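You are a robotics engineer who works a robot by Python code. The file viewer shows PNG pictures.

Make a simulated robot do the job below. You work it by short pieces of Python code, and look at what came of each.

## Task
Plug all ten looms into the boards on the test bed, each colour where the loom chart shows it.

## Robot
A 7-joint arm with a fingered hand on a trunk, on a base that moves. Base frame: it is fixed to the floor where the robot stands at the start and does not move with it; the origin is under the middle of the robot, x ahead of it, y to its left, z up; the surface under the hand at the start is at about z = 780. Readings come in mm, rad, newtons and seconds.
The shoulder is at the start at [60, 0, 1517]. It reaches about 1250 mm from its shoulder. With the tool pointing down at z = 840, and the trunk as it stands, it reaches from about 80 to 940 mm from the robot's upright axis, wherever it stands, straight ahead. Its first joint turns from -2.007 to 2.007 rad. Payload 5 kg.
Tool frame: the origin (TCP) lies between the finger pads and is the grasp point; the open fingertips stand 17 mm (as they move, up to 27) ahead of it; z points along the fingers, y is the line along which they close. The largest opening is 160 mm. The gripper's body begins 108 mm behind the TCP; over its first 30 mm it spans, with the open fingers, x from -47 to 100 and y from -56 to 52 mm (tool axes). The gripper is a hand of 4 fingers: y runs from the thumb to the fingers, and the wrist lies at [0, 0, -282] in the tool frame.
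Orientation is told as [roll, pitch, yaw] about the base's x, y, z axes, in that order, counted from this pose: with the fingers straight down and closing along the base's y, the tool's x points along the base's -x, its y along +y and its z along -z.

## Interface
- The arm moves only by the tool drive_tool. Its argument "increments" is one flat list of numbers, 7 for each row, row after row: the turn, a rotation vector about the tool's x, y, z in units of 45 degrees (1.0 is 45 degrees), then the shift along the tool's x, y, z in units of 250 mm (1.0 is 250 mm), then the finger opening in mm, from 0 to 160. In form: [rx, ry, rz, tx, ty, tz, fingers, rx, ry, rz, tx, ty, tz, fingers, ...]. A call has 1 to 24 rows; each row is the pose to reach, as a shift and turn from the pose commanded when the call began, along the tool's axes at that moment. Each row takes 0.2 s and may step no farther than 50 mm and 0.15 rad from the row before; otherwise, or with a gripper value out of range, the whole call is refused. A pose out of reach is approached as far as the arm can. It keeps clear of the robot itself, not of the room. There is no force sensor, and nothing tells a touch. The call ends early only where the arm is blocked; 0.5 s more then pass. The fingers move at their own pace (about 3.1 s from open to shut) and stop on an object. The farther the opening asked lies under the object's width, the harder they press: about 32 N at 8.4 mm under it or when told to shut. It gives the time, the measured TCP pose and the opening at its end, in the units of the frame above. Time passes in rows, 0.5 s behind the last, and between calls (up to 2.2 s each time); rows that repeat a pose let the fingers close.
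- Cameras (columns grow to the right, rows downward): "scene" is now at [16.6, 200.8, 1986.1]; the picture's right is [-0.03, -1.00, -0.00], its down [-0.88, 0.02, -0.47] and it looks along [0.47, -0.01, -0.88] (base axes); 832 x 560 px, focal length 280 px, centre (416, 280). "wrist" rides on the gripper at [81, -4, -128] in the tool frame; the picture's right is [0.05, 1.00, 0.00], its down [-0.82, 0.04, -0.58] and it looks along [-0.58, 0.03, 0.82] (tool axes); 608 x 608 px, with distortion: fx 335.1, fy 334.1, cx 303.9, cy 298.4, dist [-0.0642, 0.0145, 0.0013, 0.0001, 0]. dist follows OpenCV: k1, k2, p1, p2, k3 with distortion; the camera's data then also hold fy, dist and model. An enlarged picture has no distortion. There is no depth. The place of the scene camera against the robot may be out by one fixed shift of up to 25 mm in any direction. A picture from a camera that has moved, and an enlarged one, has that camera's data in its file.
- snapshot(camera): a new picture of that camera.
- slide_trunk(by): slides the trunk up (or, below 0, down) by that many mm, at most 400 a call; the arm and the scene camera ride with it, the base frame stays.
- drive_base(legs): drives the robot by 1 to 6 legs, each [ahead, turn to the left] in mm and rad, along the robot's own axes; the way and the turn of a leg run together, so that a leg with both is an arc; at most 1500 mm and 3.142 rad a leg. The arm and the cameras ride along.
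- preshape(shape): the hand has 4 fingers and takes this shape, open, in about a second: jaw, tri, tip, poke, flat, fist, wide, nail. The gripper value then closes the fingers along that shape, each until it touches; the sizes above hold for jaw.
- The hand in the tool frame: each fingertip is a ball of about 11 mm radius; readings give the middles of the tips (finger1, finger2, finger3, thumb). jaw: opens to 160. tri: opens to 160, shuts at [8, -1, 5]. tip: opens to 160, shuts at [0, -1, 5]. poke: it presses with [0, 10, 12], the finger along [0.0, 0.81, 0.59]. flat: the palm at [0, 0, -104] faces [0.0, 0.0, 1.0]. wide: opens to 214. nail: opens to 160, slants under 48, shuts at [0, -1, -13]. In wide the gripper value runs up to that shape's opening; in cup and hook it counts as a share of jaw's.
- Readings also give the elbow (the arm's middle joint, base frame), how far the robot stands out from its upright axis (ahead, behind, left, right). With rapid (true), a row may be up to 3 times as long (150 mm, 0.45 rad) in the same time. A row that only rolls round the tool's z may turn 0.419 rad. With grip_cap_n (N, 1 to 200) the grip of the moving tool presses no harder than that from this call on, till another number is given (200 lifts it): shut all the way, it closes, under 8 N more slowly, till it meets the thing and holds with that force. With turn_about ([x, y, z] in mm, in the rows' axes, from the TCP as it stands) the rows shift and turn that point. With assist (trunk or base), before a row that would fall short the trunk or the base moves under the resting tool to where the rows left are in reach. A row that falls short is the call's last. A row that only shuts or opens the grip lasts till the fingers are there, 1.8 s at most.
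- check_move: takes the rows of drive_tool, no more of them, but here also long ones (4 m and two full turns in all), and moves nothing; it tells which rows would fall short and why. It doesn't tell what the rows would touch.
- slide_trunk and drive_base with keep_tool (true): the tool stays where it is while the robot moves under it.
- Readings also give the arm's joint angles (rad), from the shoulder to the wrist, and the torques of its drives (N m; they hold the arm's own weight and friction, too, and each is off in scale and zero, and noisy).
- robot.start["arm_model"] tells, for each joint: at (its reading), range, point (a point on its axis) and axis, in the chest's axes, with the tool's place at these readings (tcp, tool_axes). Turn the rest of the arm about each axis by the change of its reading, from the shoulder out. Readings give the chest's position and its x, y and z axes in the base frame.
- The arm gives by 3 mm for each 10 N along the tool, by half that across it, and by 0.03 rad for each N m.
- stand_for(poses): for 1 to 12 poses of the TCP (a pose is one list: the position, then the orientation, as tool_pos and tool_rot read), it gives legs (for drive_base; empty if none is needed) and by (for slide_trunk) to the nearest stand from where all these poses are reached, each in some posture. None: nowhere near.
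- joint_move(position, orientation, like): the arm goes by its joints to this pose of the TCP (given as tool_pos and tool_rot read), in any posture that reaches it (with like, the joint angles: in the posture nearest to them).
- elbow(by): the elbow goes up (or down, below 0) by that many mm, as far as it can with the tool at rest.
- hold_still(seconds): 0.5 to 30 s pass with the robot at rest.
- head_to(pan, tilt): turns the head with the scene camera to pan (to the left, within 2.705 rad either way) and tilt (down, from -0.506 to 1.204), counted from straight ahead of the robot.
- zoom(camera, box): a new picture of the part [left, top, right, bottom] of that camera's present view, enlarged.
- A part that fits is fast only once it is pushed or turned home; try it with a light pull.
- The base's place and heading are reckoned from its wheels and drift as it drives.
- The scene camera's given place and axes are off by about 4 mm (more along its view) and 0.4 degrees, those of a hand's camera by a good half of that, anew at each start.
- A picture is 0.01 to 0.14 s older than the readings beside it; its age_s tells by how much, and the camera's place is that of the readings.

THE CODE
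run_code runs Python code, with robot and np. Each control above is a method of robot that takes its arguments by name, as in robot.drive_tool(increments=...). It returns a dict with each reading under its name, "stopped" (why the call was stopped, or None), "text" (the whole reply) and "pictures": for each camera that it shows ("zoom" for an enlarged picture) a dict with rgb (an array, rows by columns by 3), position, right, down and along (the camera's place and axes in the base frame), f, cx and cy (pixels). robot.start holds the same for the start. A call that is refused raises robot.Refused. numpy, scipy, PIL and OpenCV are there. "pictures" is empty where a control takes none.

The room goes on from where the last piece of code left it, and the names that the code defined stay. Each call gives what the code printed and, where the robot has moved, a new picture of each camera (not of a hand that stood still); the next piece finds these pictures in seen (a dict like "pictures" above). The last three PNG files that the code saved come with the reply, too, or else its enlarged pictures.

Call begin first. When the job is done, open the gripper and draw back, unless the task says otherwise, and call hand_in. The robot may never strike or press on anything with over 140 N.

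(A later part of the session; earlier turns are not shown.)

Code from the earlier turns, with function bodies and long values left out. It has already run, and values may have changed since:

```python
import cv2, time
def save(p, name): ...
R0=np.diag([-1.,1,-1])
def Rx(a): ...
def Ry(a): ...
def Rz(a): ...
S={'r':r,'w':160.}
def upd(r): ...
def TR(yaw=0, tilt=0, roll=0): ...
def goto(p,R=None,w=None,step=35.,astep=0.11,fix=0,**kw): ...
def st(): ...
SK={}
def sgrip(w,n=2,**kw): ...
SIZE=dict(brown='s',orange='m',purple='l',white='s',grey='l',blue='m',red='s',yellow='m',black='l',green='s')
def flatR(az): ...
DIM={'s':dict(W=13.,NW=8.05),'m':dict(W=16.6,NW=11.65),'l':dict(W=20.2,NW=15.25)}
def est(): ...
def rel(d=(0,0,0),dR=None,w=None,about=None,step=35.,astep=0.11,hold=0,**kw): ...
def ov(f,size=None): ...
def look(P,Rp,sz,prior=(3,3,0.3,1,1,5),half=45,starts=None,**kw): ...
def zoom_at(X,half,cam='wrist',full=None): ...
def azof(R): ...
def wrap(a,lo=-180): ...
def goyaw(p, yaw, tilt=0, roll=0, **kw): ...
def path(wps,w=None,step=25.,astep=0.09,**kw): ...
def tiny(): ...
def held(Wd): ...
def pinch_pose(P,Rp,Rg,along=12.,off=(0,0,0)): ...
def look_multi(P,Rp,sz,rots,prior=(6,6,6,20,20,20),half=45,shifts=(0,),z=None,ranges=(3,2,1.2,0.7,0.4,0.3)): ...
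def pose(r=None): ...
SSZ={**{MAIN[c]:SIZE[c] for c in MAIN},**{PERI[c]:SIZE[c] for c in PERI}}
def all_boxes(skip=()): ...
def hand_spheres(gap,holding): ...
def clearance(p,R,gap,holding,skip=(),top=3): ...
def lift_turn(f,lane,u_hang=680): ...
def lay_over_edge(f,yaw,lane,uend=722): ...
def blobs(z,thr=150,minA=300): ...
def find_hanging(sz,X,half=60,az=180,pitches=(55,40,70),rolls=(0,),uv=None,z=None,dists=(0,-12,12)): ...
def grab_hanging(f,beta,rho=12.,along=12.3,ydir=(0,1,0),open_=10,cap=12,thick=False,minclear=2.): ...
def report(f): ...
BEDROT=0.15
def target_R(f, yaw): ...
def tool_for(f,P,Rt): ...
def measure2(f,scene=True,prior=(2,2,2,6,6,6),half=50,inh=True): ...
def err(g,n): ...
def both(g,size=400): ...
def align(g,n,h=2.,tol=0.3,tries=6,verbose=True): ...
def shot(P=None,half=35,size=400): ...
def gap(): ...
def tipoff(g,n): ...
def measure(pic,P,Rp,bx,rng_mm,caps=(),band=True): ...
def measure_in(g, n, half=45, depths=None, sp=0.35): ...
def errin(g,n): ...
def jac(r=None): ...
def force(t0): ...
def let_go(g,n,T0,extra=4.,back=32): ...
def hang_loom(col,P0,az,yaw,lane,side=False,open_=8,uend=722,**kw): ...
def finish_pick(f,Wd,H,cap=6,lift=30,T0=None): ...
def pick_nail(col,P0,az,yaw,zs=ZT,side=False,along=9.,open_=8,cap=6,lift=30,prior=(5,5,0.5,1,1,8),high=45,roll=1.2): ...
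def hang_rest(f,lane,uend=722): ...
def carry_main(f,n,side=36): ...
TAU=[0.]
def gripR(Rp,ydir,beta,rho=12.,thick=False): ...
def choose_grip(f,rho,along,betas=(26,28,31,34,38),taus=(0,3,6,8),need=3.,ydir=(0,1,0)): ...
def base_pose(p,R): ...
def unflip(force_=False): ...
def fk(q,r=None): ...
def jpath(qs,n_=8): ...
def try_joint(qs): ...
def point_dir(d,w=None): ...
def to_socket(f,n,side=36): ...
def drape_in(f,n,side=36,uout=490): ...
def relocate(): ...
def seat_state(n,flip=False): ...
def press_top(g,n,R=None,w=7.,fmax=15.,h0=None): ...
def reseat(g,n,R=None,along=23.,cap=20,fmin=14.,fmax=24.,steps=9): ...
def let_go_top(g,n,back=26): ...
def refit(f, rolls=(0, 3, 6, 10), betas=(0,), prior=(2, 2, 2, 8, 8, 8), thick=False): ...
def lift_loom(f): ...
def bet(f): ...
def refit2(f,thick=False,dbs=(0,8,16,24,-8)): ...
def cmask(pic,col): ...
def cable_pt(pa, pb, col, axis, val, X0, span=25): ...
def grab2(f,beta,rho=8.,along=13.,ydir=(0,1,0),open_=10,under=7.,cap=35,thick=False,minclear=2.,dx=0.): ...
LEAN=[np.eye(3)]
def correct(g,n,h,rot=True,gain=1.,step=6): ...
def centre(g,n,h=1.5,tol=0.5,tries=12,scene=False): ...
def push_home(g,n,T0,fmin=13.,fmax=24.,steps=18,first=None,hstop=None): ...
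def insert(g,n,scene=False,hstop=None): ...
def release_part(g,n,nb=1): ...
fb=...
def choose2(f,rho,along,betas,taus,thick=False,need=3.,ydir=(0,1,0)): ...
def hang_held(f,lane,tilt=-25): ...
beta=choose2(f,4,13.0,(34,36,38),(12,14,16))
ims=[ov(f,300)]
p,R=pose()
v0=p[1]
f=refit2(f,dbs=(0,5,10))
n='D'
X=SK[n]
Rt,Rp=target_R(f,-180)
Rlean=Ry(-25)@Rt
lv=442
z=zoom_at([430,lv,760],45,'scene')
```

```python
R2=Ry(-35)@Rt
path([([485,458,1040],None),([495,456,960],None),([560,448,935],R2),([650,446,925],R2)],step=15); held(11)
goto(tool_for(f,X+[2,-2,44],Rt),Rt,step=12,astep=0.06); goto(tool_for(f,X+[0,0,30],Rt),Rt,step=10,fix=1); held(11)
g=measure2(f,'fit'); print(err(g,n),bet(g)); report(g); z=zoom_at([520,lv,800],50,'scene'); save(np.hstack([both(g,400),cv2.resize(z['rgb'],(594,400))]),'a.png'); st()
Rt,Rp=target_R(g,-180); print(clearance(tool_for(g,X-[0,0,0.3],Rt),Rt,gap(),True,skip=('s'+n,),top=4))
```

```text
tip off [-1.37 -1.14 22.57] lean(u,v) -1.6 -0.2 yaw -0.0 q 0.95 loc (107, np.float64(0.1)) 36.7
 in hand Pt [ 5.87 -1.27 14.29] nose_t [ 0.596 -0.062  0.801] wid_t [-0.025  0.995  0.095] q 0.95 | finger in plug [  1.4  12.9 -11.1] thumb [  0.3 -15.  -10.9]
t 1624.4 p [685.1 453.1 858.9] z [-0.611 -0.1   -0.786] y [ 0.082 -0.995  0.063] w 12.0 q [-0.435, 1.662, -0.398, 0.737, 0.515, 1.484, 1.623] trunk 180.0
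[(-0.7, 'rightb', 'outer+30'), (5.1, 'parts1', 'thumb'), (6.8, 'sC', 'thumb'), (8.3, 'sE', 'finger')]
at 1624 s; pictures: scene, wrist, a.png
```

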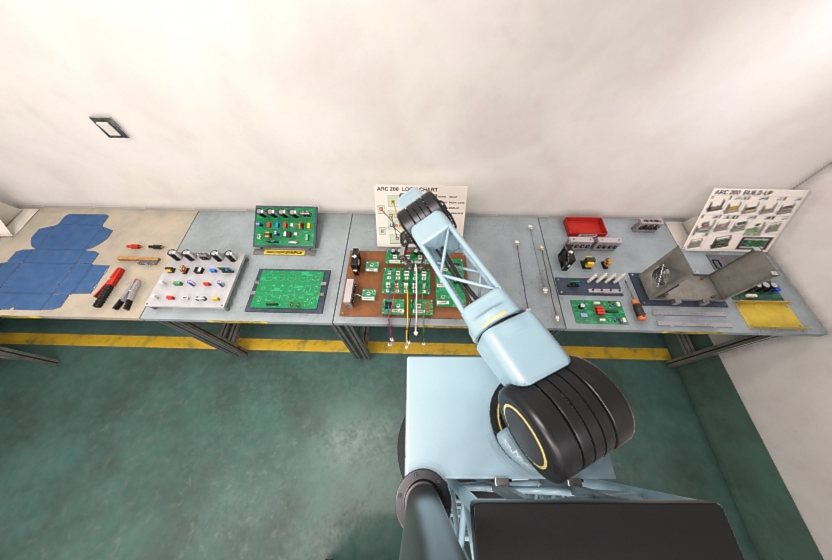

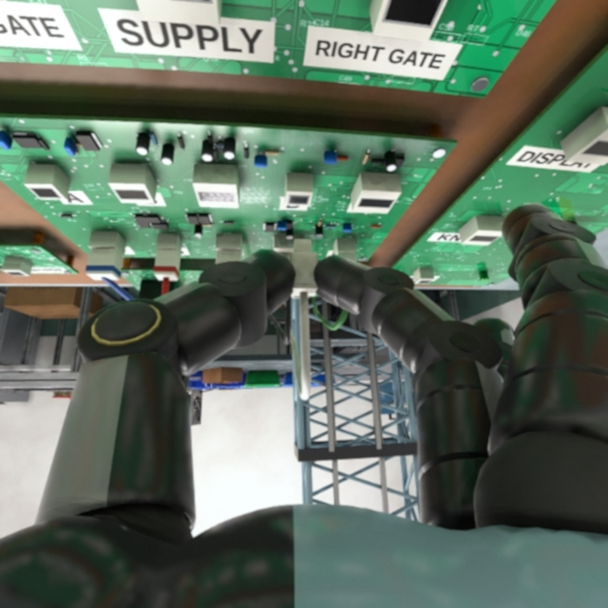

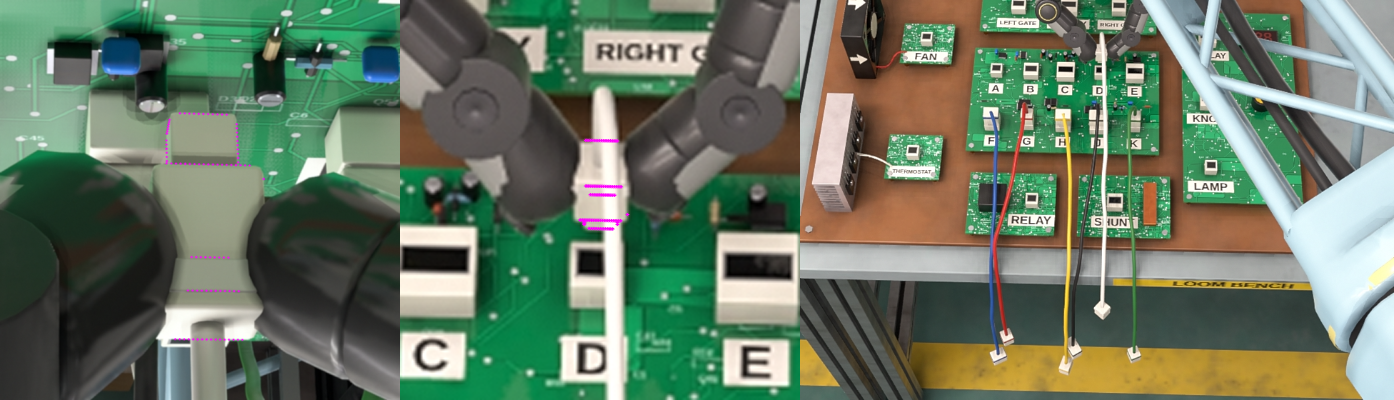

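```python
upd(robot.slide_trunk(by=-60,keep_tool=True)); LEAN[0]=Rx(-2.5)
g=measure2(g,'fit'); print(err(g,n)); g,ok=insert(g,n,scene='fit',hstop=2.2); print(ok); ims=[ov(g,400)]
if ok=='part':
    LEAN[0]=np.eye(3); g=release_part(g,n,nb=0); ims.append(ov(g,400))
save(np.hstack(ims),'a.png')
```

```text
tip off [-1.51 -0.93 22.68] lean(u,v) -0.9 0.0 yaw 0.2 q 0.94 loc (104, np.float64(0.09))
   tip off [0.03 0.38 1.71] lean(u,v) -0.2 -2.7 yaw -0.4 q 0.92 loc (85, np.float64(0.12))
   h 7.57 lean 1.2 -2.3 q 0.93 Pt [ 6.3 -1.3 14.1] gap 27.9 F [1.  0.8 1. ] (11.0, 'rightb', 'outer+30')
   h 6.91 lean 0.3 -2.2 q 0.92 Pt [ 6.  -1.5 14.1] gap 27.9 F [0.9 1.8 2. ] (10.2, 'rightb', 'outer+30')
   h 5.83 lean -1.6 -2.2 q 0.89 Pt [ 5.6 -1.5 14.3] gap 27.9 F [0.4 2.1 4.6] (8.9, 'rightb', 'outer+30')
   h 4.96 lean -1.7 -2.0 q 0.87 Pt [ 5.6 -1.4 14.1] gap 27.9 F [0.7 2.  5.8] (7.8, 'rightb', 'outer+30')
   h 3.94 lean -0.2 -2.8 q 0.95 Pt [ 5.8 -1.1 13.8] gap 27.9 F [1.3 1.4 8.3] (6.8, 'rightb', 'outer+30')
   h 1.36 lean 0.6 -2.7 q 0.96 Pt [ 6.  -0.8 13.7] gap 27.9 F [ 2.1 -0.4  7. ] (4.4, 'rightb', 'outer+30')
part
   open 33.0
   D h 1.33 lean 1.6 -4.1 q 0.87
at 1642 s; pictures: scene, wrist, a.png
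```

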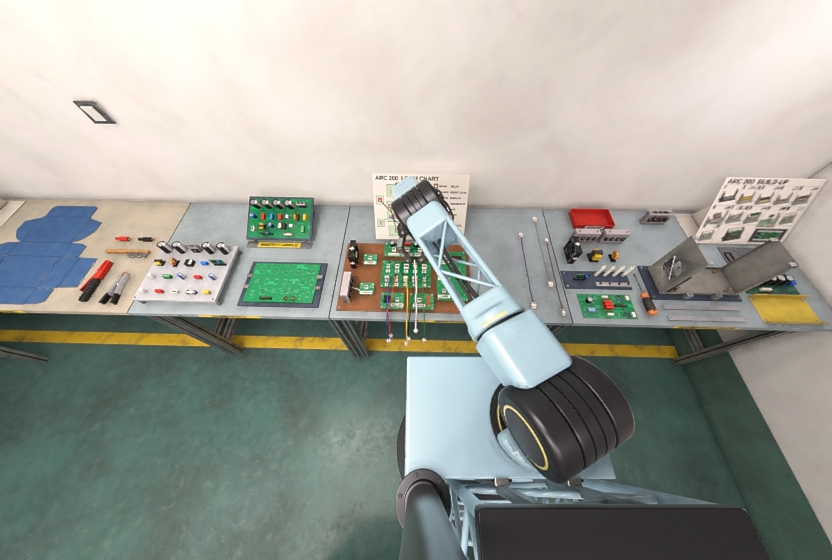

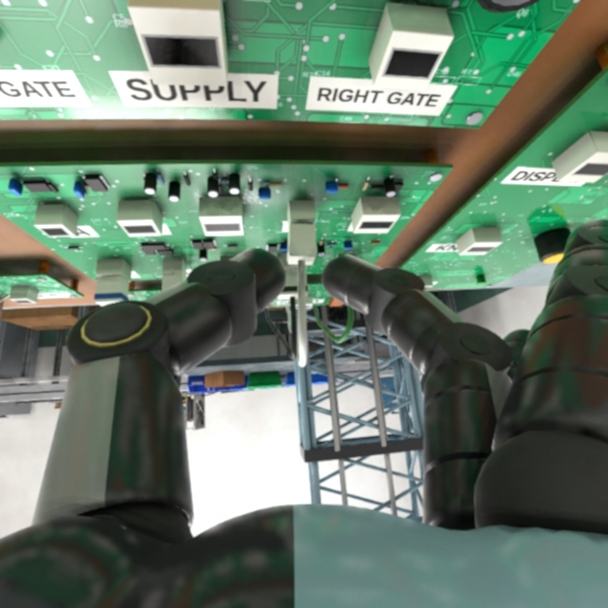

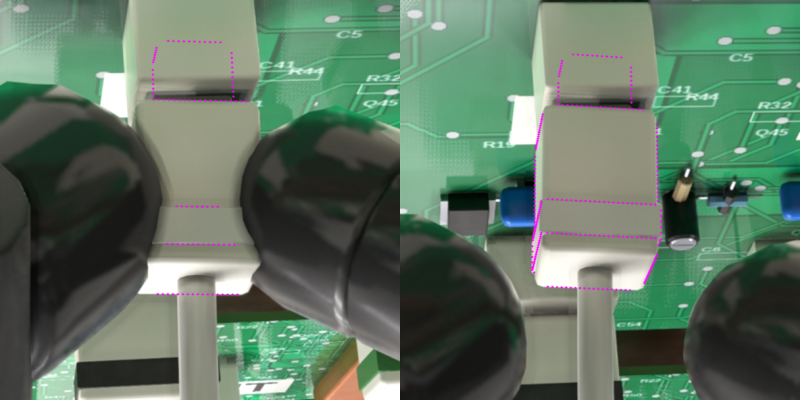

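```python
g,ok=reseat(g,n,R=TR(-180+BEDROT,-22,2)); print(ok)
if ok is True: g=let_go_top(g,n)
save(ov(g,400),'a.png')
```

```text
open gap 36.6 [0.  0.1 0.2]
   closed 29.3 [-0.4  0.4  1. ] h 1.21 q 0.86
   h 1.17 lean 0.7 -4.2 q 0.87 Pt [ 9.1  0.2 25.5] gap 29.3 F [-0.5  0.4  4.3] (15.8, 'sC', 'thumb')
   h 0.29 lean 0.6 -3.3 q 0.86 Pt [ 9.1 -0.1 24.8] gap 29.3 F [-0.5  0.8  7.5] (14.4, 'rightb', 'outer+30')
   h 0.13 lean -1.7 -2.9 q 0.84 Pt [ 8.2  0.1 24.3] gap 29.5 F [-0.8  0.3 11.4] (13.4, 'rightb', 'outer+30')
   h -0.10 lean -1.9 -0.6 q 0.86 Pt [ 8.1 -0.3 23.9] gap 29.1 F [-0.7  0.8 15.4] (12.7, 'rightb', 'outer+30')
True
   D h 0.15 lean -0.3 -0.2 q 0.85
at 1656 s; pictures: scene, wrist, a.png
```

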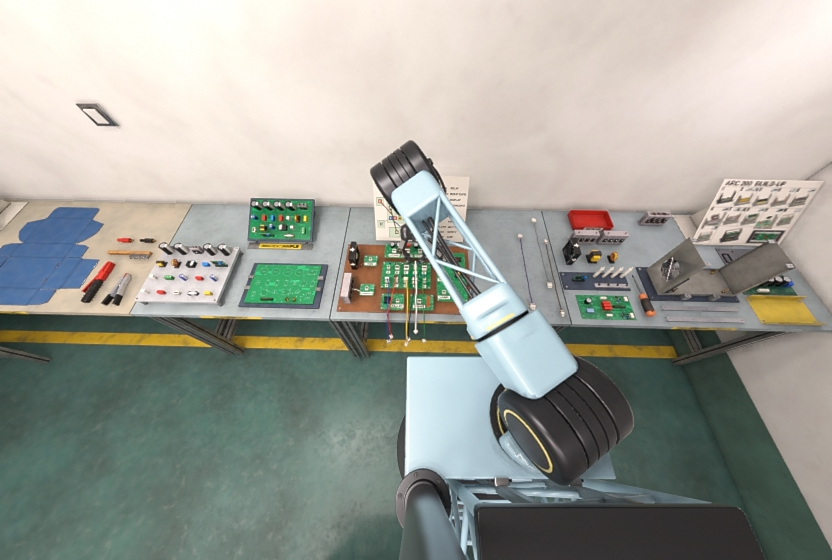

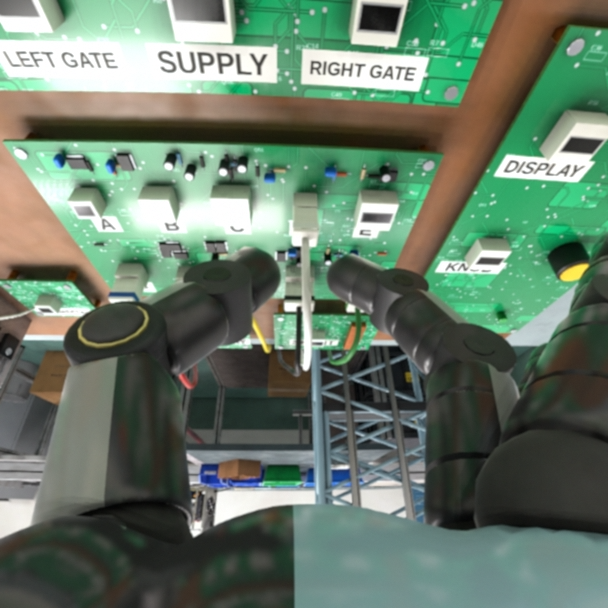

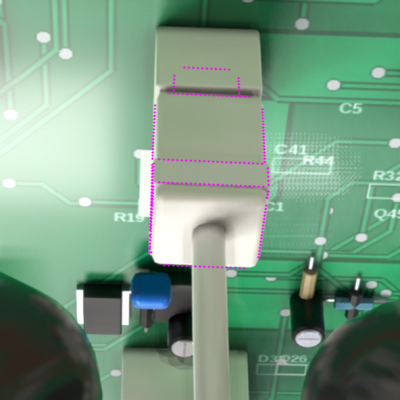

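```python
def firm(g,n,R=None,fto=20.):
    X=SK[n]; Wd=DIM[SSZ[n]]['W']; R=TR(-180+BEDROT,-22,2) if R is None else R; mid=np.array([0,-1.,5.]); top=X+[0,0,23.]
    rel(top+[0,0,7]-R@mid-g['tp'],R@g['tR'].T,step=8); sgrip(Wd-1.5,3)
    p,R1=relocate(); rel(top+[0,0,2]-R@mid-p,step=4); T0=S['r']['joint torques']; p,R1=relocate(); rel(top-R@mid-p,step=4)
    sgrip(0,3,grip_cap_n=22)
    for k in range(7):
        F=force(T0); a=g['R'][:,2]; rel([np.clip(a[0]*9+0.05*F[0],-.6,.6),np.clip(a[1]*6+0.05*F[1],-.6,.6),-1.8],step=3); g=measure_in(g,n,depths=[0]); F=force(T0)
        print('   h %.2f lean %.1f %.1f q %.2f F %s'%(g['h'],np.degrees(g['R'][0,2]),np.degrees(g['R'][1,2]),g['q'],F.round(1)))
        if F[2]>fto: break
    g['T0']=T0; return let_go_top(g,n)
g=firm(g,n); save(ov(g,500),'a.png')
```

```text
h 0.15 lean -1.8 0.1 q 0.84 F [-0.6 -0.2  5.5]
   h 0.26 lean -2.3 -0.0 q 0.86 F [ 0.3 -0.4  9.7]
   h 0.18 lean -2.4 -0.2 q 0.85 F [ 0.1 -0.4 13.1]
   h 0.17 lean -2.5 0.2 q 0.88 F [ 1.  -0.8 16.2]
   h 0.15 lean -2.2 0.0 q 0.85 F [ 0.5 -0.5 20. ]
   h -0.13 lean -2.0 0.3 q 0.84 F [ 0.3  0.5 23.2]
   D h -0.15 lean 0.1 0.1 q 0.82
at 1670 s; pictures: scene, wrist, a.png
```

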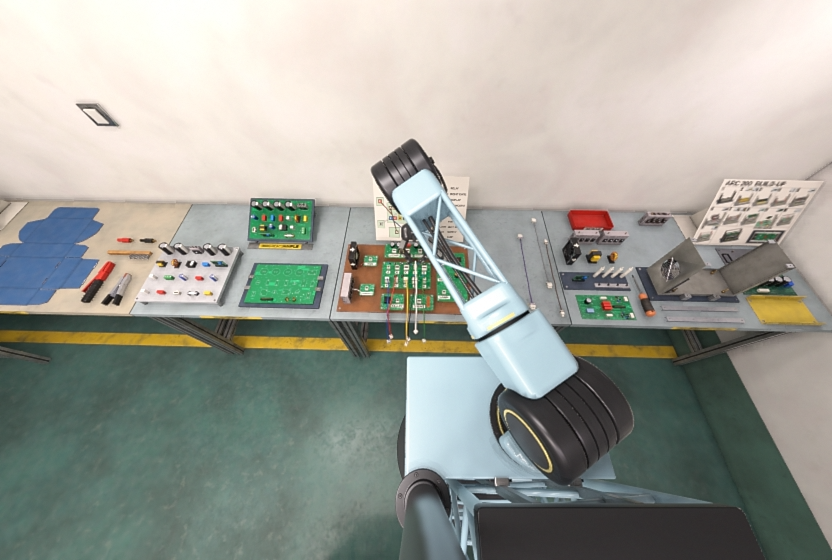

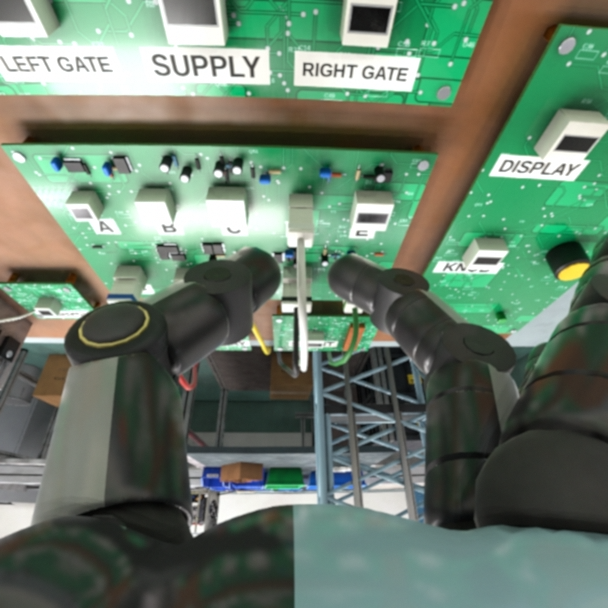

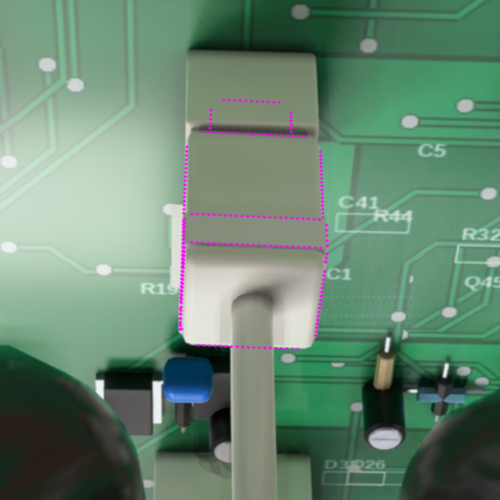

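```python
sgrip(30,2); rel([50,0,130]); upd(robot.slide_trunk(by=70)); goto([680,200,1080],TR(-120,0)); goto([620,0,1000],TR(-40,0)); upd(robot.elbow(by=300))
f=pick_nail('purple',[510,-51],180,0,open_=8,roll=1.2)
p,R=pose(); path([([p[0]+30,p[1]+35,930],TR(0)),([p[0]+100,p[1]+70,1040],None)],step=18); held(20)
z=zoom_at(pose()[0]+[30,0,-40],40,'scene'); save(z,'a.png'); st()
```

```text
found [510.9 -47.2 786.7] 179.4 0.99
 at grip Pt [ 8.47 -1.77 -7.37] nose_t [1.    0.001 0.017] wid_t [-0.002  1.     0.015] q 0.99 [-0.6  0.3  5.5]
 held 38.8 Pt [ 8.51 -2.09 -7.68] nose_t [ 1.    -0.001  0.008] wid_t [0.001 1.    0.01 ] q 0.98
t 1696.3 p [ 618.5   27.3 1043.4] z [ 0.005  0.003 -1.   ] y [-0.003  1.     0.003] w 15.4 q [0.565, 0.923, 0.26, 1.929, -0.606, 0.363, -1.382] trunk 161.0
at 1697 s; pictures: scene, wrist, a.png
```

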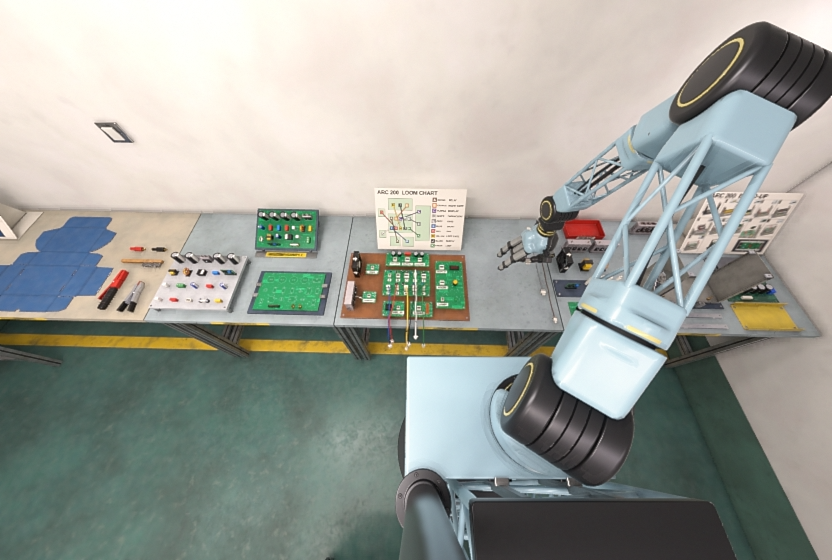

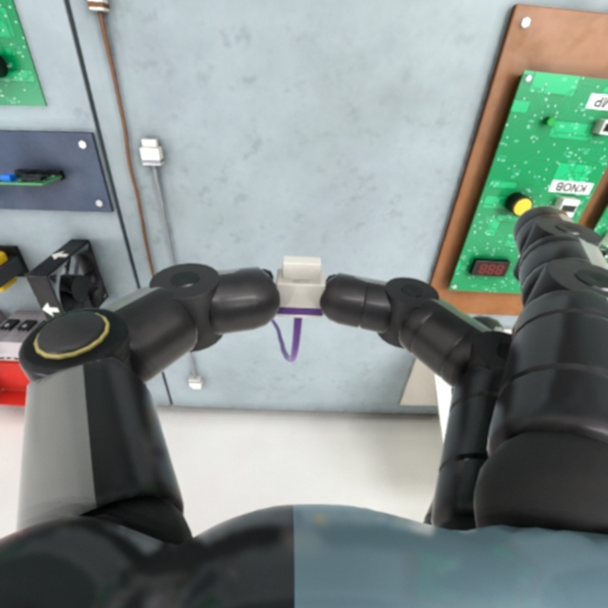

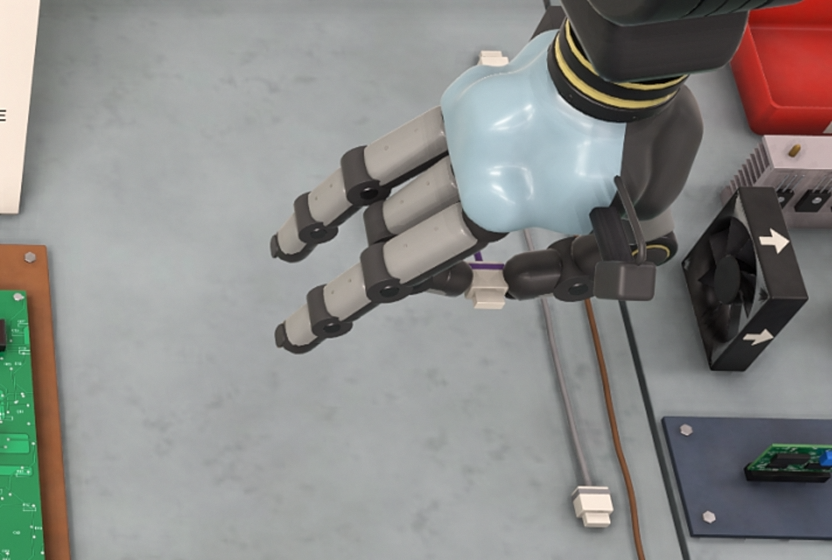

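```python
def hang_held(f,lane,tilt=-25,end=(374,738)):
    Wd=f['Wd']; p,R=pose()
    path([([max(560,p[0]-130),lane,min(p[2],930)],TR(0))],step=20); upd(robot.elbow(by=300))
    path([([470,lane,835],TR(0)),([400,lane,800],TR(0,-8)),([end[0],lane,end[1]],TR(0,tilt))],step=16); held(Wd); st()
    sgrip(Wd+14,4); rel(-pose()[1][:,2]*45,step=12); upd(robot.preshape(shape='tip')); goto([375,lane,790],TR(0,-5),w=36); sgrip(36,2)
lane=-30; hang_held(f,lane)
f=find_hanging('l',[386,lane,708],half=55,pitches=(58,68,48),dists=(0,-10,10)); save(ov(f,500),'a.png'); st()
beta=choose2(f,6,13.5,(26,29,32,35),(0,4,8,12))
```

```text
t 1703.2 p [372.3 -32.3 738.6] z [ 0.419 -0.003 -0.908] y [-0.     1.    -0.004] w 15.4 q [0.517, 1.634, -0.267, 2.044, -0.515, -1.026, -1.613] trunk 161.0
 hanging [379.7 -33.4 718.1] nose [-0.59 -0.   -0.8 ] pitch 53.6 az -179.8 | wid [-0.04  1.    0.03] 0.9
t 1710.2 p [372.5 -32.1 790.8] z [ 0.091 -0.004 -0.996] y [-0.003  1.    -0.004] w 41.1 q [0.405, 1.429, -0.265, 2.087, -0.606, -0.541, -1.431] trunk 161.0
 beta 29 tau 0 clear 5.6 y [0.02 0.99 0.11]
at 1710 s; pictures: scene, wrist, a.png
```

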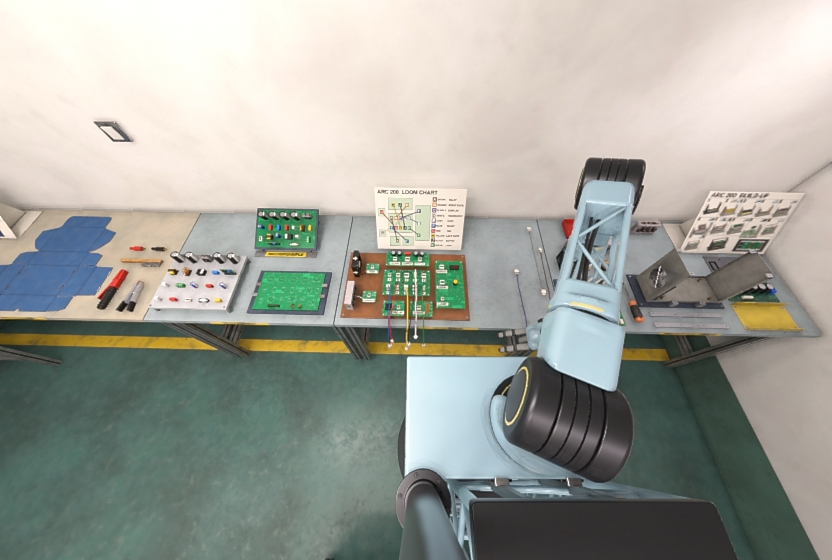

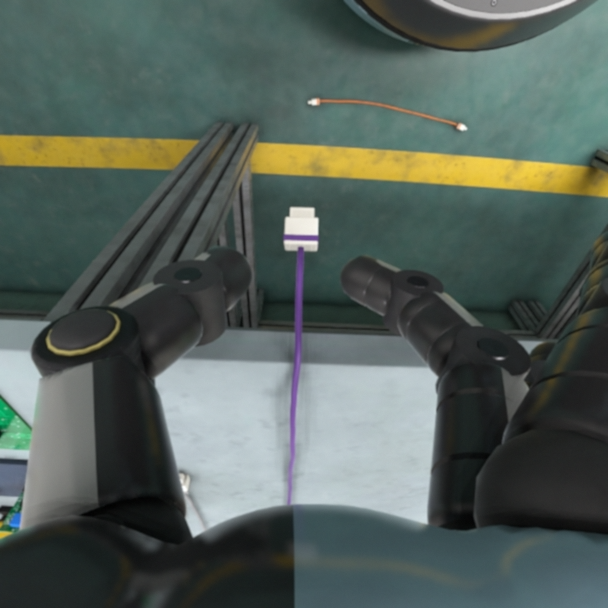

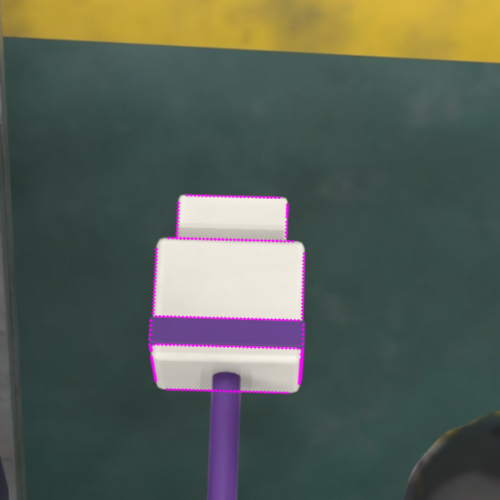

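```python
beta=choose2(f,9,14.2,(29,32),(0,3,6,9))
f=grab2(f,beta,rho=9,along=14.2,under=7); upd(robot.hold_still(seconds=0.6)); sgrip(0,3,grip_cap_n=30); f=refit2(f,dbs=(0,5)); report(f); print(bet(f),gap()); ims=[ov(f,300)]
p,R=pose(); v0=p[1]
for wp in ([(p+[-12,4,0],None),([375,v0,820],TR(0,0)),([470,v0+10,950],TR(0,15))],[([600,v0+40,1120],None)],[([610,100,1185],TR(-40,12))]):
    path(wp,step=22); f=refit2(f,dbs=(0,5,10)); report(f); print(bet(f),gap()); ims.append(ov(f,300))
save(np.hstack(ims),'a.png'); st()
```

```text
beta 32 tau 0 clear 5.0 y [0.05 0.99 0.15]
 clear [(5.0, 'bench', 'outer-30'), (26.0, 'beam', 'outer-30')]
 before Pt [ 7.4  -4.08 16.45] nose_t [ 0.526 -0.153  0.836] wid_t [0.082 0.988 0.129] q 0.98
 in hand Pt [ 6.17 -2.67 16.78] nose_t [ 0.508 -0.104  0.855] wid_t [0.038 0.994 0.099] q 0.97 | finger in plug [  0.6  18.4 -14.6] thumb [  0.9 -19.3 -12.3]
 beta 30.7 gap 37.8 [[29.4, 99.4, 1.6], [0.1, 17.2, 5.6], [-30.4, 95.8, 3.9], [0.2, -20.6, 3.7]]
 in hand Pt [ 6.09 -2.33 16.55] nose_t [ 0.509 -0.103  0.855] wid_t [0.032 0.994 0.101] q 0.99 | finger in plug [  0.7  16.8 -14.2] thumb [  0.8 -20.1 -12. ]
30.8 37.0
 in hand Pt [ 5.9  -2.11 17.23] nose_t [ 0.518 -0.089  0.851] wid_t [0.046 0.996 0.077] q 1.00 | finger in plug [  0.9  16.8 -14.4] thumb [  1.9 -20.2 -12.7]
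31.4 37.0
 in hand Pt [ 5.87 -2.06 17.47] nose_t [ 0.529 -0.089  0.844] wid_t [0.047 0.996 0.075] q 0.94 | finger in plug [  1.2  16.7 -14.6] thumb [  2.2 -20.3 -12.9]
32.1 37.0
 in hand Pt [ 5.99 -2.12 17.26] nose_t [ 0.529 -0.09   0.844] wid_t [0.044 0.996 0.078] q 0.95 | finger in plug [  1.1  16.8 -14.5] thumb [  1.9 -20.2 -12.7]
32.1 37.0
t 1727.0 p [ 609.2   99.3 1183.4] z [-0.156  0.131 -0.979] y [0.641 0.767 0.   ] w 16.4 q [0.593, 0.723, 0.403, 1.915, -0.253, 0.75, -0.908] trunk 161.0
at 1727 s; pictures: scene, wrist, a.png
```

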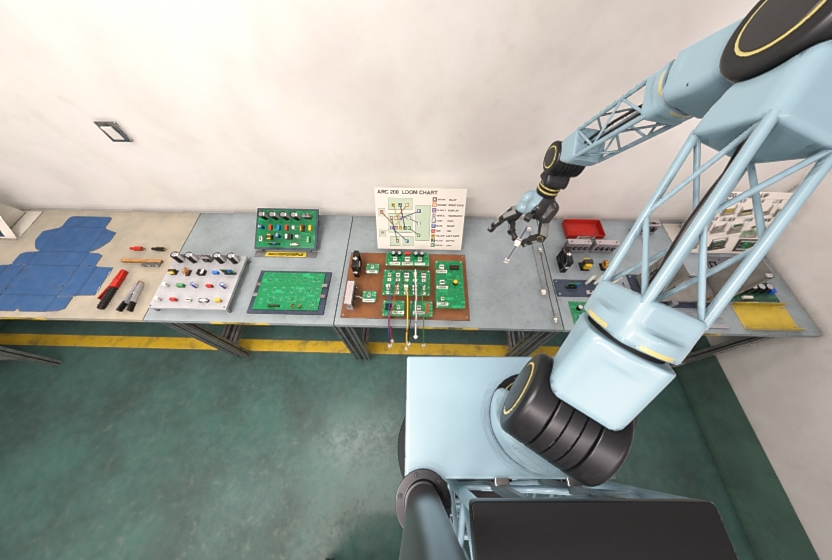

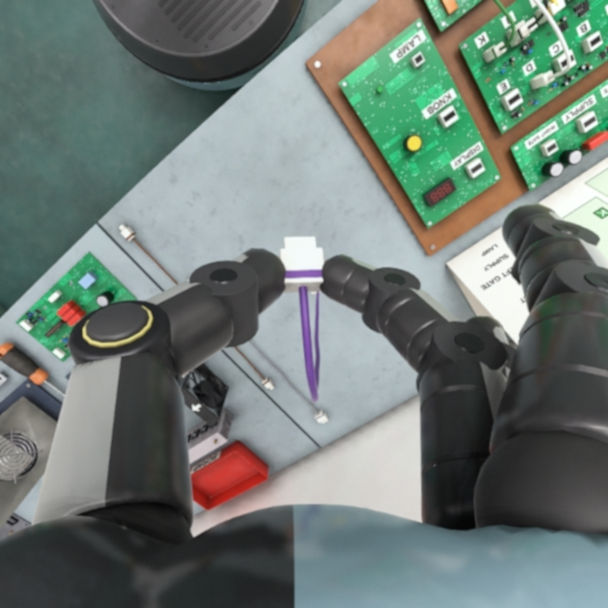

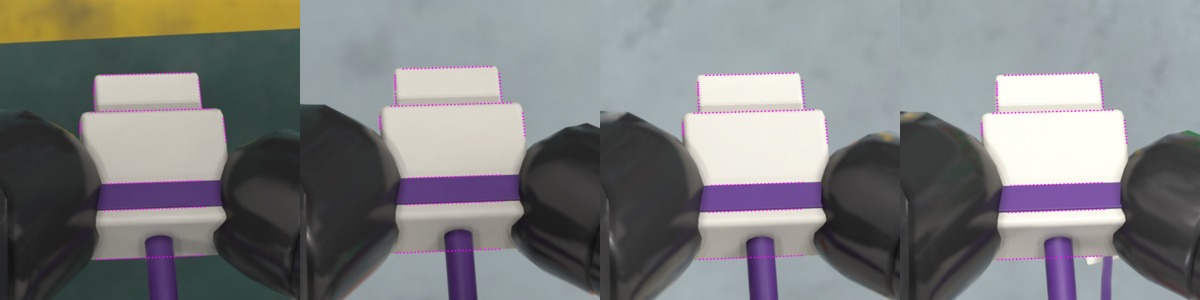

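```python
def drape_back(f,n,lv,dv=14):
    Wd=f['Wd']; X=SK[n]; Rt,Rp=target_R(f,-180); Rlean=Ry(-25)@Rt; R2=Ry(-32)@Rt
    goto([490,lv+dv,1140],Rlean,astep=0.11); goto([482,lv+dv,1045],Rlean,step=18); upd(robot.hold_still(seconds=0.8))
    vm=0.65*lv+0.35*X[1]
    path([([495,lv+dv,965],None),([560,vm+4,940],R2),([650,X[1]+0.15*(lv-X[1]),928],R2)],step=15); held(Wd-2)
    goto(tool_for(f,X+[2,3,44],Rt),Rt,step=12,astep=0.06); goto(tool_for(f,X+[0,2,30],Rt),Rt,step=10,fix=1); held(Wd-2)
    g=measure2(f,'fit'); print(err(g,n),bet(g)); report(g); z=zoom_at([520,lv,800],50,'scene'); save(np.hstack([both(g,400),cv2.resize(z['rgb'],(594,400))]),'a.png'); st(); return g
def room(g,n,leans=(0,2,4),hs=(-0.3,2.5),yaw=-180):
    Rt,Rp=target_R(g,yaw)
    for lean in leans:
        for h in hs:
            R_=Rx(-lean)@Rt; print(lean,h,clearance(SK[n]+[0,0,h]-R_@g['Pt'],R_,gap(),True,skip=('s'+n,),top=3))
goto([590,220,1200],TR(-100,8),astep=0.11); goto([550,380,1205],TR(-150,0),astep=0.11); held(18)
f=refit2(f,dbs=(0,5,10)); print(bet(f),gap())
if bet(f)>44: raise RuntimeError('pivot')
n='C'; g=drape_back(f,n,528); room(g,n)
```

```text
32.1 37.0
tip off [-0.26  1.28 22.6 ] lean(u,v) -0.3 -0.4 yaw -0.4 q 0.99 loc (126, np.float64(0.11)) 32.2
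 in hand Pt [ 6.65 -2.32 16.44] nose_t [ 0.53  -0.094  0.843] wid_t [0.025 0.995 0.096] q 0.99 | finger in plug [  0.5  16.9 -14.2] thumb [  0.4 -20.1 -12.3]
t 1747.8 p [685.8 495.8 862.1] z [-0.533 -0.099 -0.84 ] y [ 0.026 -0.995  0.1  ] w 16.4 q [-0.449, 1.63, -0.264, 0.78, 0.396, 1.34, 1.773] trunk 161.0
0 -0.3 [(-4.3, 'pD', 'finger'), (0.1, 'parts1', 'outer+30'), (6.4, 'sB', 'thumb')]
0 2.5 [(-2.0, 'pD', 'finger'), (2.4, 'parts1', 'outer+30'), (8.4, 'sB', 'thumb')]
2 -0.3 [(-3.0, 'pD', 'finger'), (2.8, 'parts1', 'outer+30'), (5.6, 'sB', 'thumb')]
2 2.5 [(-0.7, 'pD', 'finger'), (5.3, 'parts1', 'outer+30'), (7.6, 'sB', 'thumb')]
4 -0.3 [(-1.7, 'pD', 'finger'), (4.9, 'sB', 'thumb'), (5.2, 'parts1', 'thumb')]
4 2.5 [(0.6, 'pD', 'finger'), (6.8, 'sB', 'thumb'), (7.5, 'parts1', 'thumb')]
at 1748 s; pictures: scene, wrist, a.png
```

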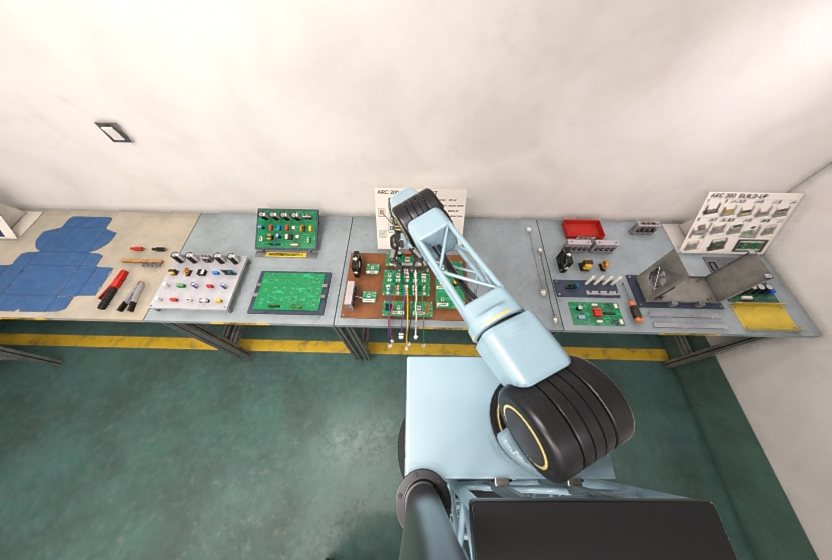

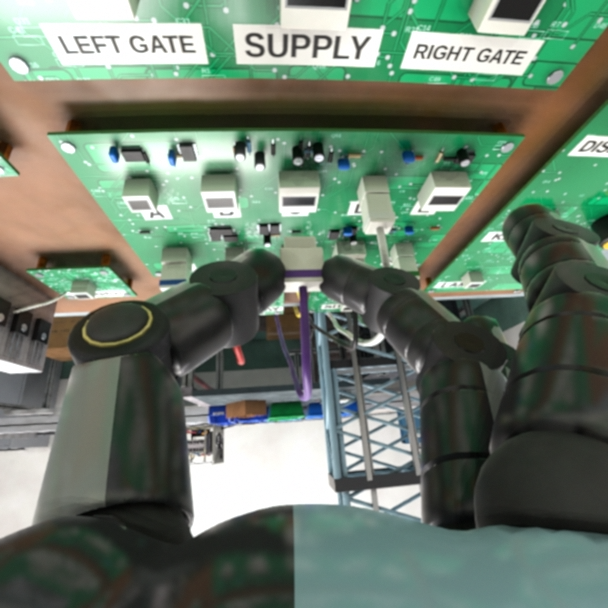

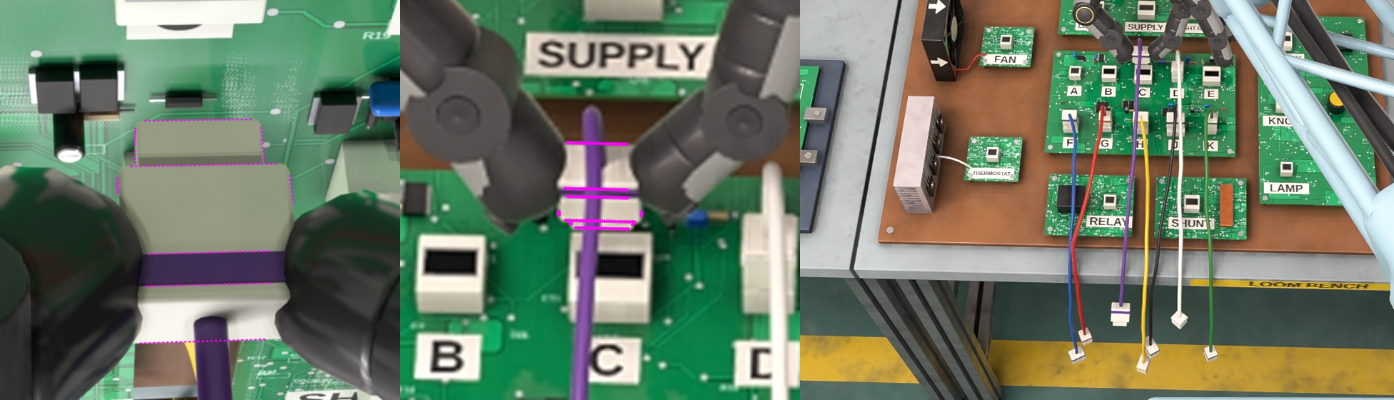

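```python
upd(robot.slide_trunk(by=-70,keep_tool=True)); LEAN[0]=Rx(-3.5)
g=measure2(g,'fit'); print(err(g,n)); g,ok=insert(g,n,scene='fit',hstop=3.4); print(ok); ims=[ov(g,400)]
if ok=='part':
    LEAN[0]=np.eye(3); g=release_part(g,n,nb=1); gd=seat_state('D'); ims+=[ov(g,400),ov(gd,400)]
save(np.hstack(ims),'a.png')
```

```text
tip off [-0.35  1.92 23.73] lean(u,v) -0.4 -0.4 yaw -0.2 q 0.99 loc (136, np.float64(0.1))
   tip off [-0.26 -0.25  1.79] lean(u,v) -0.1 -3.1 yaw -0.5 q 1.00 loc (108, np.float64(0.08))
   h 7.16 lean 0.2 -3.1 q 0.98 Pt [ 6.6 -2.1 16.4] gap 38.2 F [-0.  -0.2  1. ] (3.7, 'pD', 'finger')
   h 6.00 lean -1.3 -3.3 q 1.00 Pt [ 6.2 -1.9 16.4] gap 38.2 F [-0.4 -0.6  3.4] (2.8, 'pD', 'finger')
   h 5.16 lean -1.0 -2.8 q 0.97 Pt [ 6.2 -2.  16.3] gap 38.2 F [-0.2  0.3  5.1] (2.0, 'pD', 'finger')
   h 4.18 lean -1.3 -3.3 q 1.00 Pt [ 6.1 -1.8 16.2] gap 35.7 F [-0.2 -1.   7.4] (1.7, 'pD', 'finger')
   h 3.68 lean -0.0 -3.4 q 1.00 Pt [ 6.3 -1.6 15.9] gap 35.7 F [ 0.7 -1.3  9. ] (1.3, 'pD', 'finger')
part
   open 45.7
   C h 2.67 lean -9.2 -3.1 q 0.61
   D h -0.14 lean -0.0 -0.5 q 0.85
at 1762 s; pictures: scene, wrist, a.png
```

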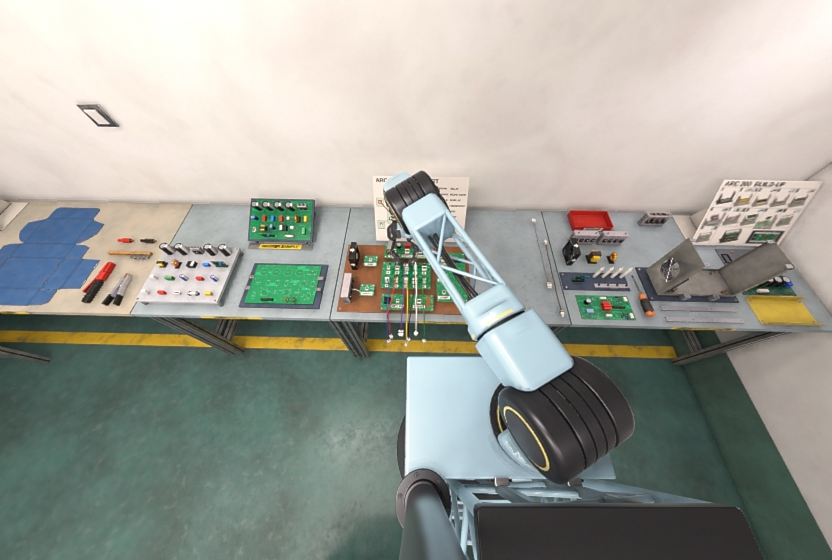

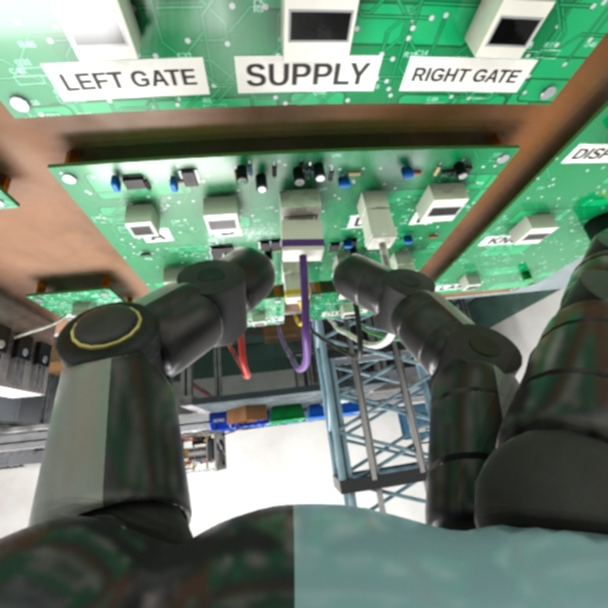

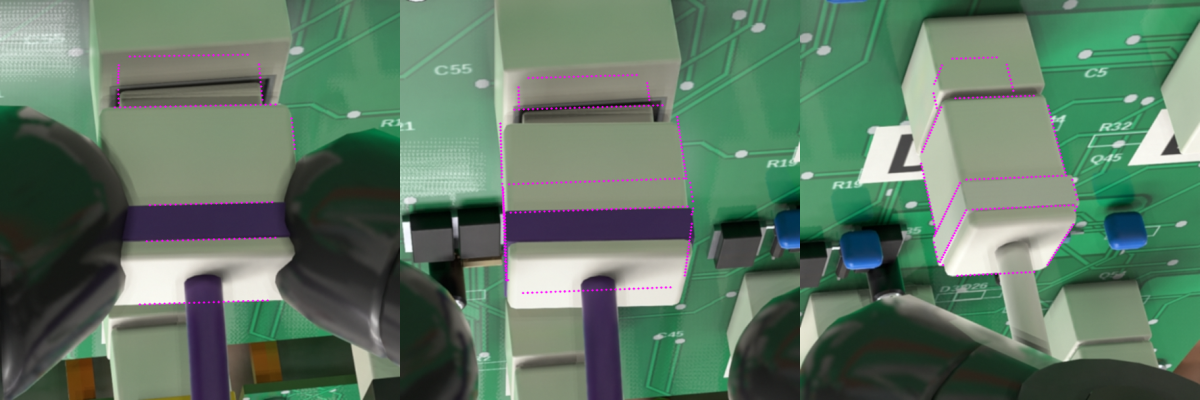

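```python
def seat_state(n,depths=(0,1)):
    best=None
    for lv,lu in ((0,0),(-4,0),(5,0),(0,5),(0,-5)):
        g0=dict(sz=SSZ[n],R=Rx(lv)@Ry(lu)@Rz(BEDROT)@R0,Pt=np.zeros(3))
        f=measure_in(g0,n,depths=list(depths))
        if best is None or f['q']>best['q']: best=f
        if best['q']>0.9: break
    print('  ',n,'h %.2f lean %.1f %.1f q %.2f'%(best['h'],np.degrees(best['R'][0,2]),np.degrees(best['R'][1,2]),best['q'])); return best
def release_part(g,n,nb=1):
    Wd=g.get('Wd') or DIM[SSZ[n]]['W']; R=pose()[1]; h=g['h']
    rel(np.array([0,0,1.8])-R[:,1]*0.8*nb,w=Wd+1.5,step=3,hold=3); print('   open',gap())
    rel([0,0,13],step=4); sgrip(Wd+6,2); rel(-R[:,2]*12,step=8)
    return seat_state(n,(h,h+1.2,max(h-1.2,0)))
g=seat_state('C',(3.7,5))
if g['q']>0.85:
    g,ok=reseat(g,n,R=TR(-180+BEDROT,-22,4),along=22.5,steps=11); print(ok)
    if ok is True: g=let_go_top(g,n); gd=seat_state('D')
save(ov(g,400),'a.png')
```

```text
C h 3.62 lean 0.3 -3.2 q 0.93
   open gap 41.9 [-0.2  0.3 -0.4]
   closed 35.3 [-0.1 -0.1  0.8] h 3.63 q 0.98
   h 3.47 lean -0.2 -2.4 q 0.96 Pt [ 7.7 -0.5 26.7] gap 36.1 F [-0.7  0.1  5.3] (7.8, 'pD', 'finger')
   h 2.28 lean -0.1 -1.6 q 0.99 Pt [ 7.7 -0.7 26.6] gap 35.6 F [-0.   0.8  7.2] (6.7, 'pD', 'finger')
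   h 0.22 lean -2.0 -0.5 q 0.98 Pt [ 7.2 -1.  26.5] gap 35.6 F [-0.5  0.8  6.6] (4.8, 'pD', 'finger')
   h -0.21 lean -0.8 0.6 q 0.94 Pt [ 7.6 -0.9 25.9] gap 36.3 F [ 0. -0. 10.] (3.9, 'pD', 'finger')
   h -0.42 lean -2.0 1.0 q 0.96 Pt [ 7.  -0.8 25.6] gap 36.3 F [-1.   1.  13.8] (3.4, 'pD', 'finger')
   h -0.54 lean -2.9 1.8 q 0.96 Pt [ 6.4 -0.7 25.4] gap 35.0 F [-2.3  1.2 16.6] (3.4, 'pD', 'finger')
True
   C h -0.55 lean -0.4 0.1 q 0.93
   D h 0.15 lean 1.1 0.4 q 0.78
at 1779 s; pictures: scene, wrist, a.png
```

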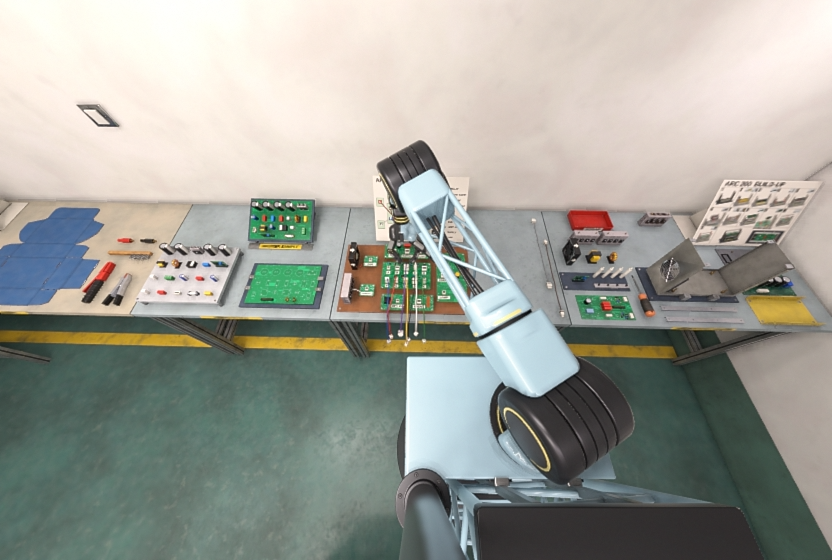

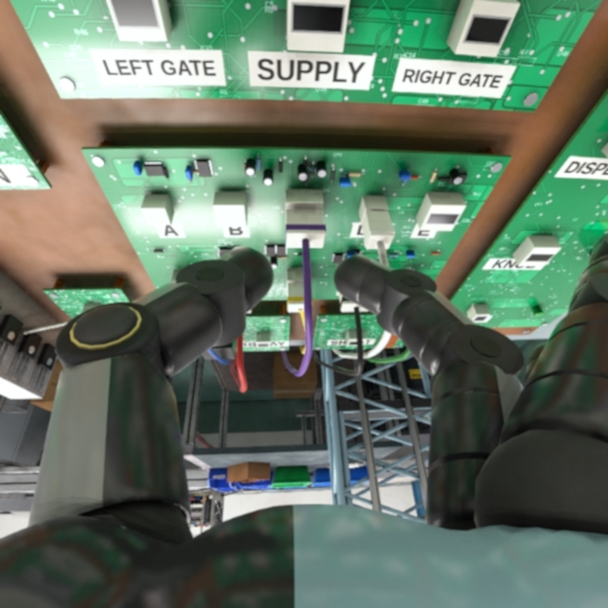

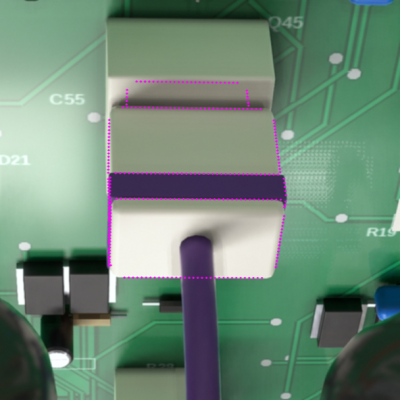

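```python
def slide_plug(col,P0,az,yaw,d):
    sz=SIZE[col]; Wd=DIM[sz]['W']; P0=np.array([P0[0],P0[1],786.3]); c=P0-flatR(az)[:,2]*9
    if S['r']['shape']!='tip': upd(robot.preshape(shape='tip'))
    goyaw([c[0],c[1],890],yaw,w=30); goto([c[0],c[1],830],TR(yaw),w=30); sgrip(30,2)
    fb=look(P0,flatR(az),sz,prior=(5,5,0.5,1,1,8)); print(fb['P'].round(1),azof(fb['R']),fb['q'])
    if fb['q']<0.75: save(ov(fb,400),'a.png'); raise RuntimeError('fit')
    Rg=TR(yaw+wrap(azof(fb['R'])-az),0,0); c=fb['P']-fb['R'][:,2]*9; mid=np.array([0,-1.,5.])
    rel(np.r_[c[:2],809]-Rg@mid-fb['tp'],Rg@fb['tR'].T,step=10); sgrip(max(Wd-10.5,4.5),4,grip_cap_n=8); T0=S['r']['joint torques']
    p,R=est(); rel(np.r_[c[:2],803]-Rg@mid-p,step=4)
    for k in range(6):
        rel([0,0,-1.2],step=3); F=force(T0)
        if F[2]>2.8: break
    print(F.round(1),gap(),est()[0].round(1))
    rel([d[0],d[1],0.4],step=7); rel([0,0,30],step=10); sgrip(30,3)
    fb=look_multi(fb['P']+[d[0],d[1],0],fb['R'],sz,[np.eye(3),Rz(8),Rz(-8),Rz(16),Rz(-16)],prior=(6,6,0.5,1,1,12),shifts=(0,np.array([0,4.,0]),np.array([0,-4.,0]))); print(fb['P'].round(1),azof(fb['R']),fb['q']); return fb
sgrip(30,2); rel([50,0,130]); upd(robot.slide_trunk(by=60)); goto([680,200,1080],TR(-120,0)); goto([640,-60,1000],TR(-40,0)); upd(robot.elbow(by=300))
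fb=slide_plug('grey',[611,-138],180,0,[0,42]); save(ov(fb,400),'a.png')
```

```text
[ 615.  -139.4  787.2] -179.92122858376825 0.6346505769000242
Traceback (most recent call last):
  File "code192", line 17, in <module>
    fb=slide_plug('grey',[611,-138],180,0,[0,42]); save(ov(fb,400),'a.png')
  File "code192", line 6, in slide_plug
    if fb['q']<0.75: save(ov(fb,400),'a.png'); raise RuntimeError('fit')
                                               ^^^^^^^^^^^^^^^^^^^^^^^^^
RuntimeError: fit
at 1796 s; pictures: scene, wrist, a.png
```

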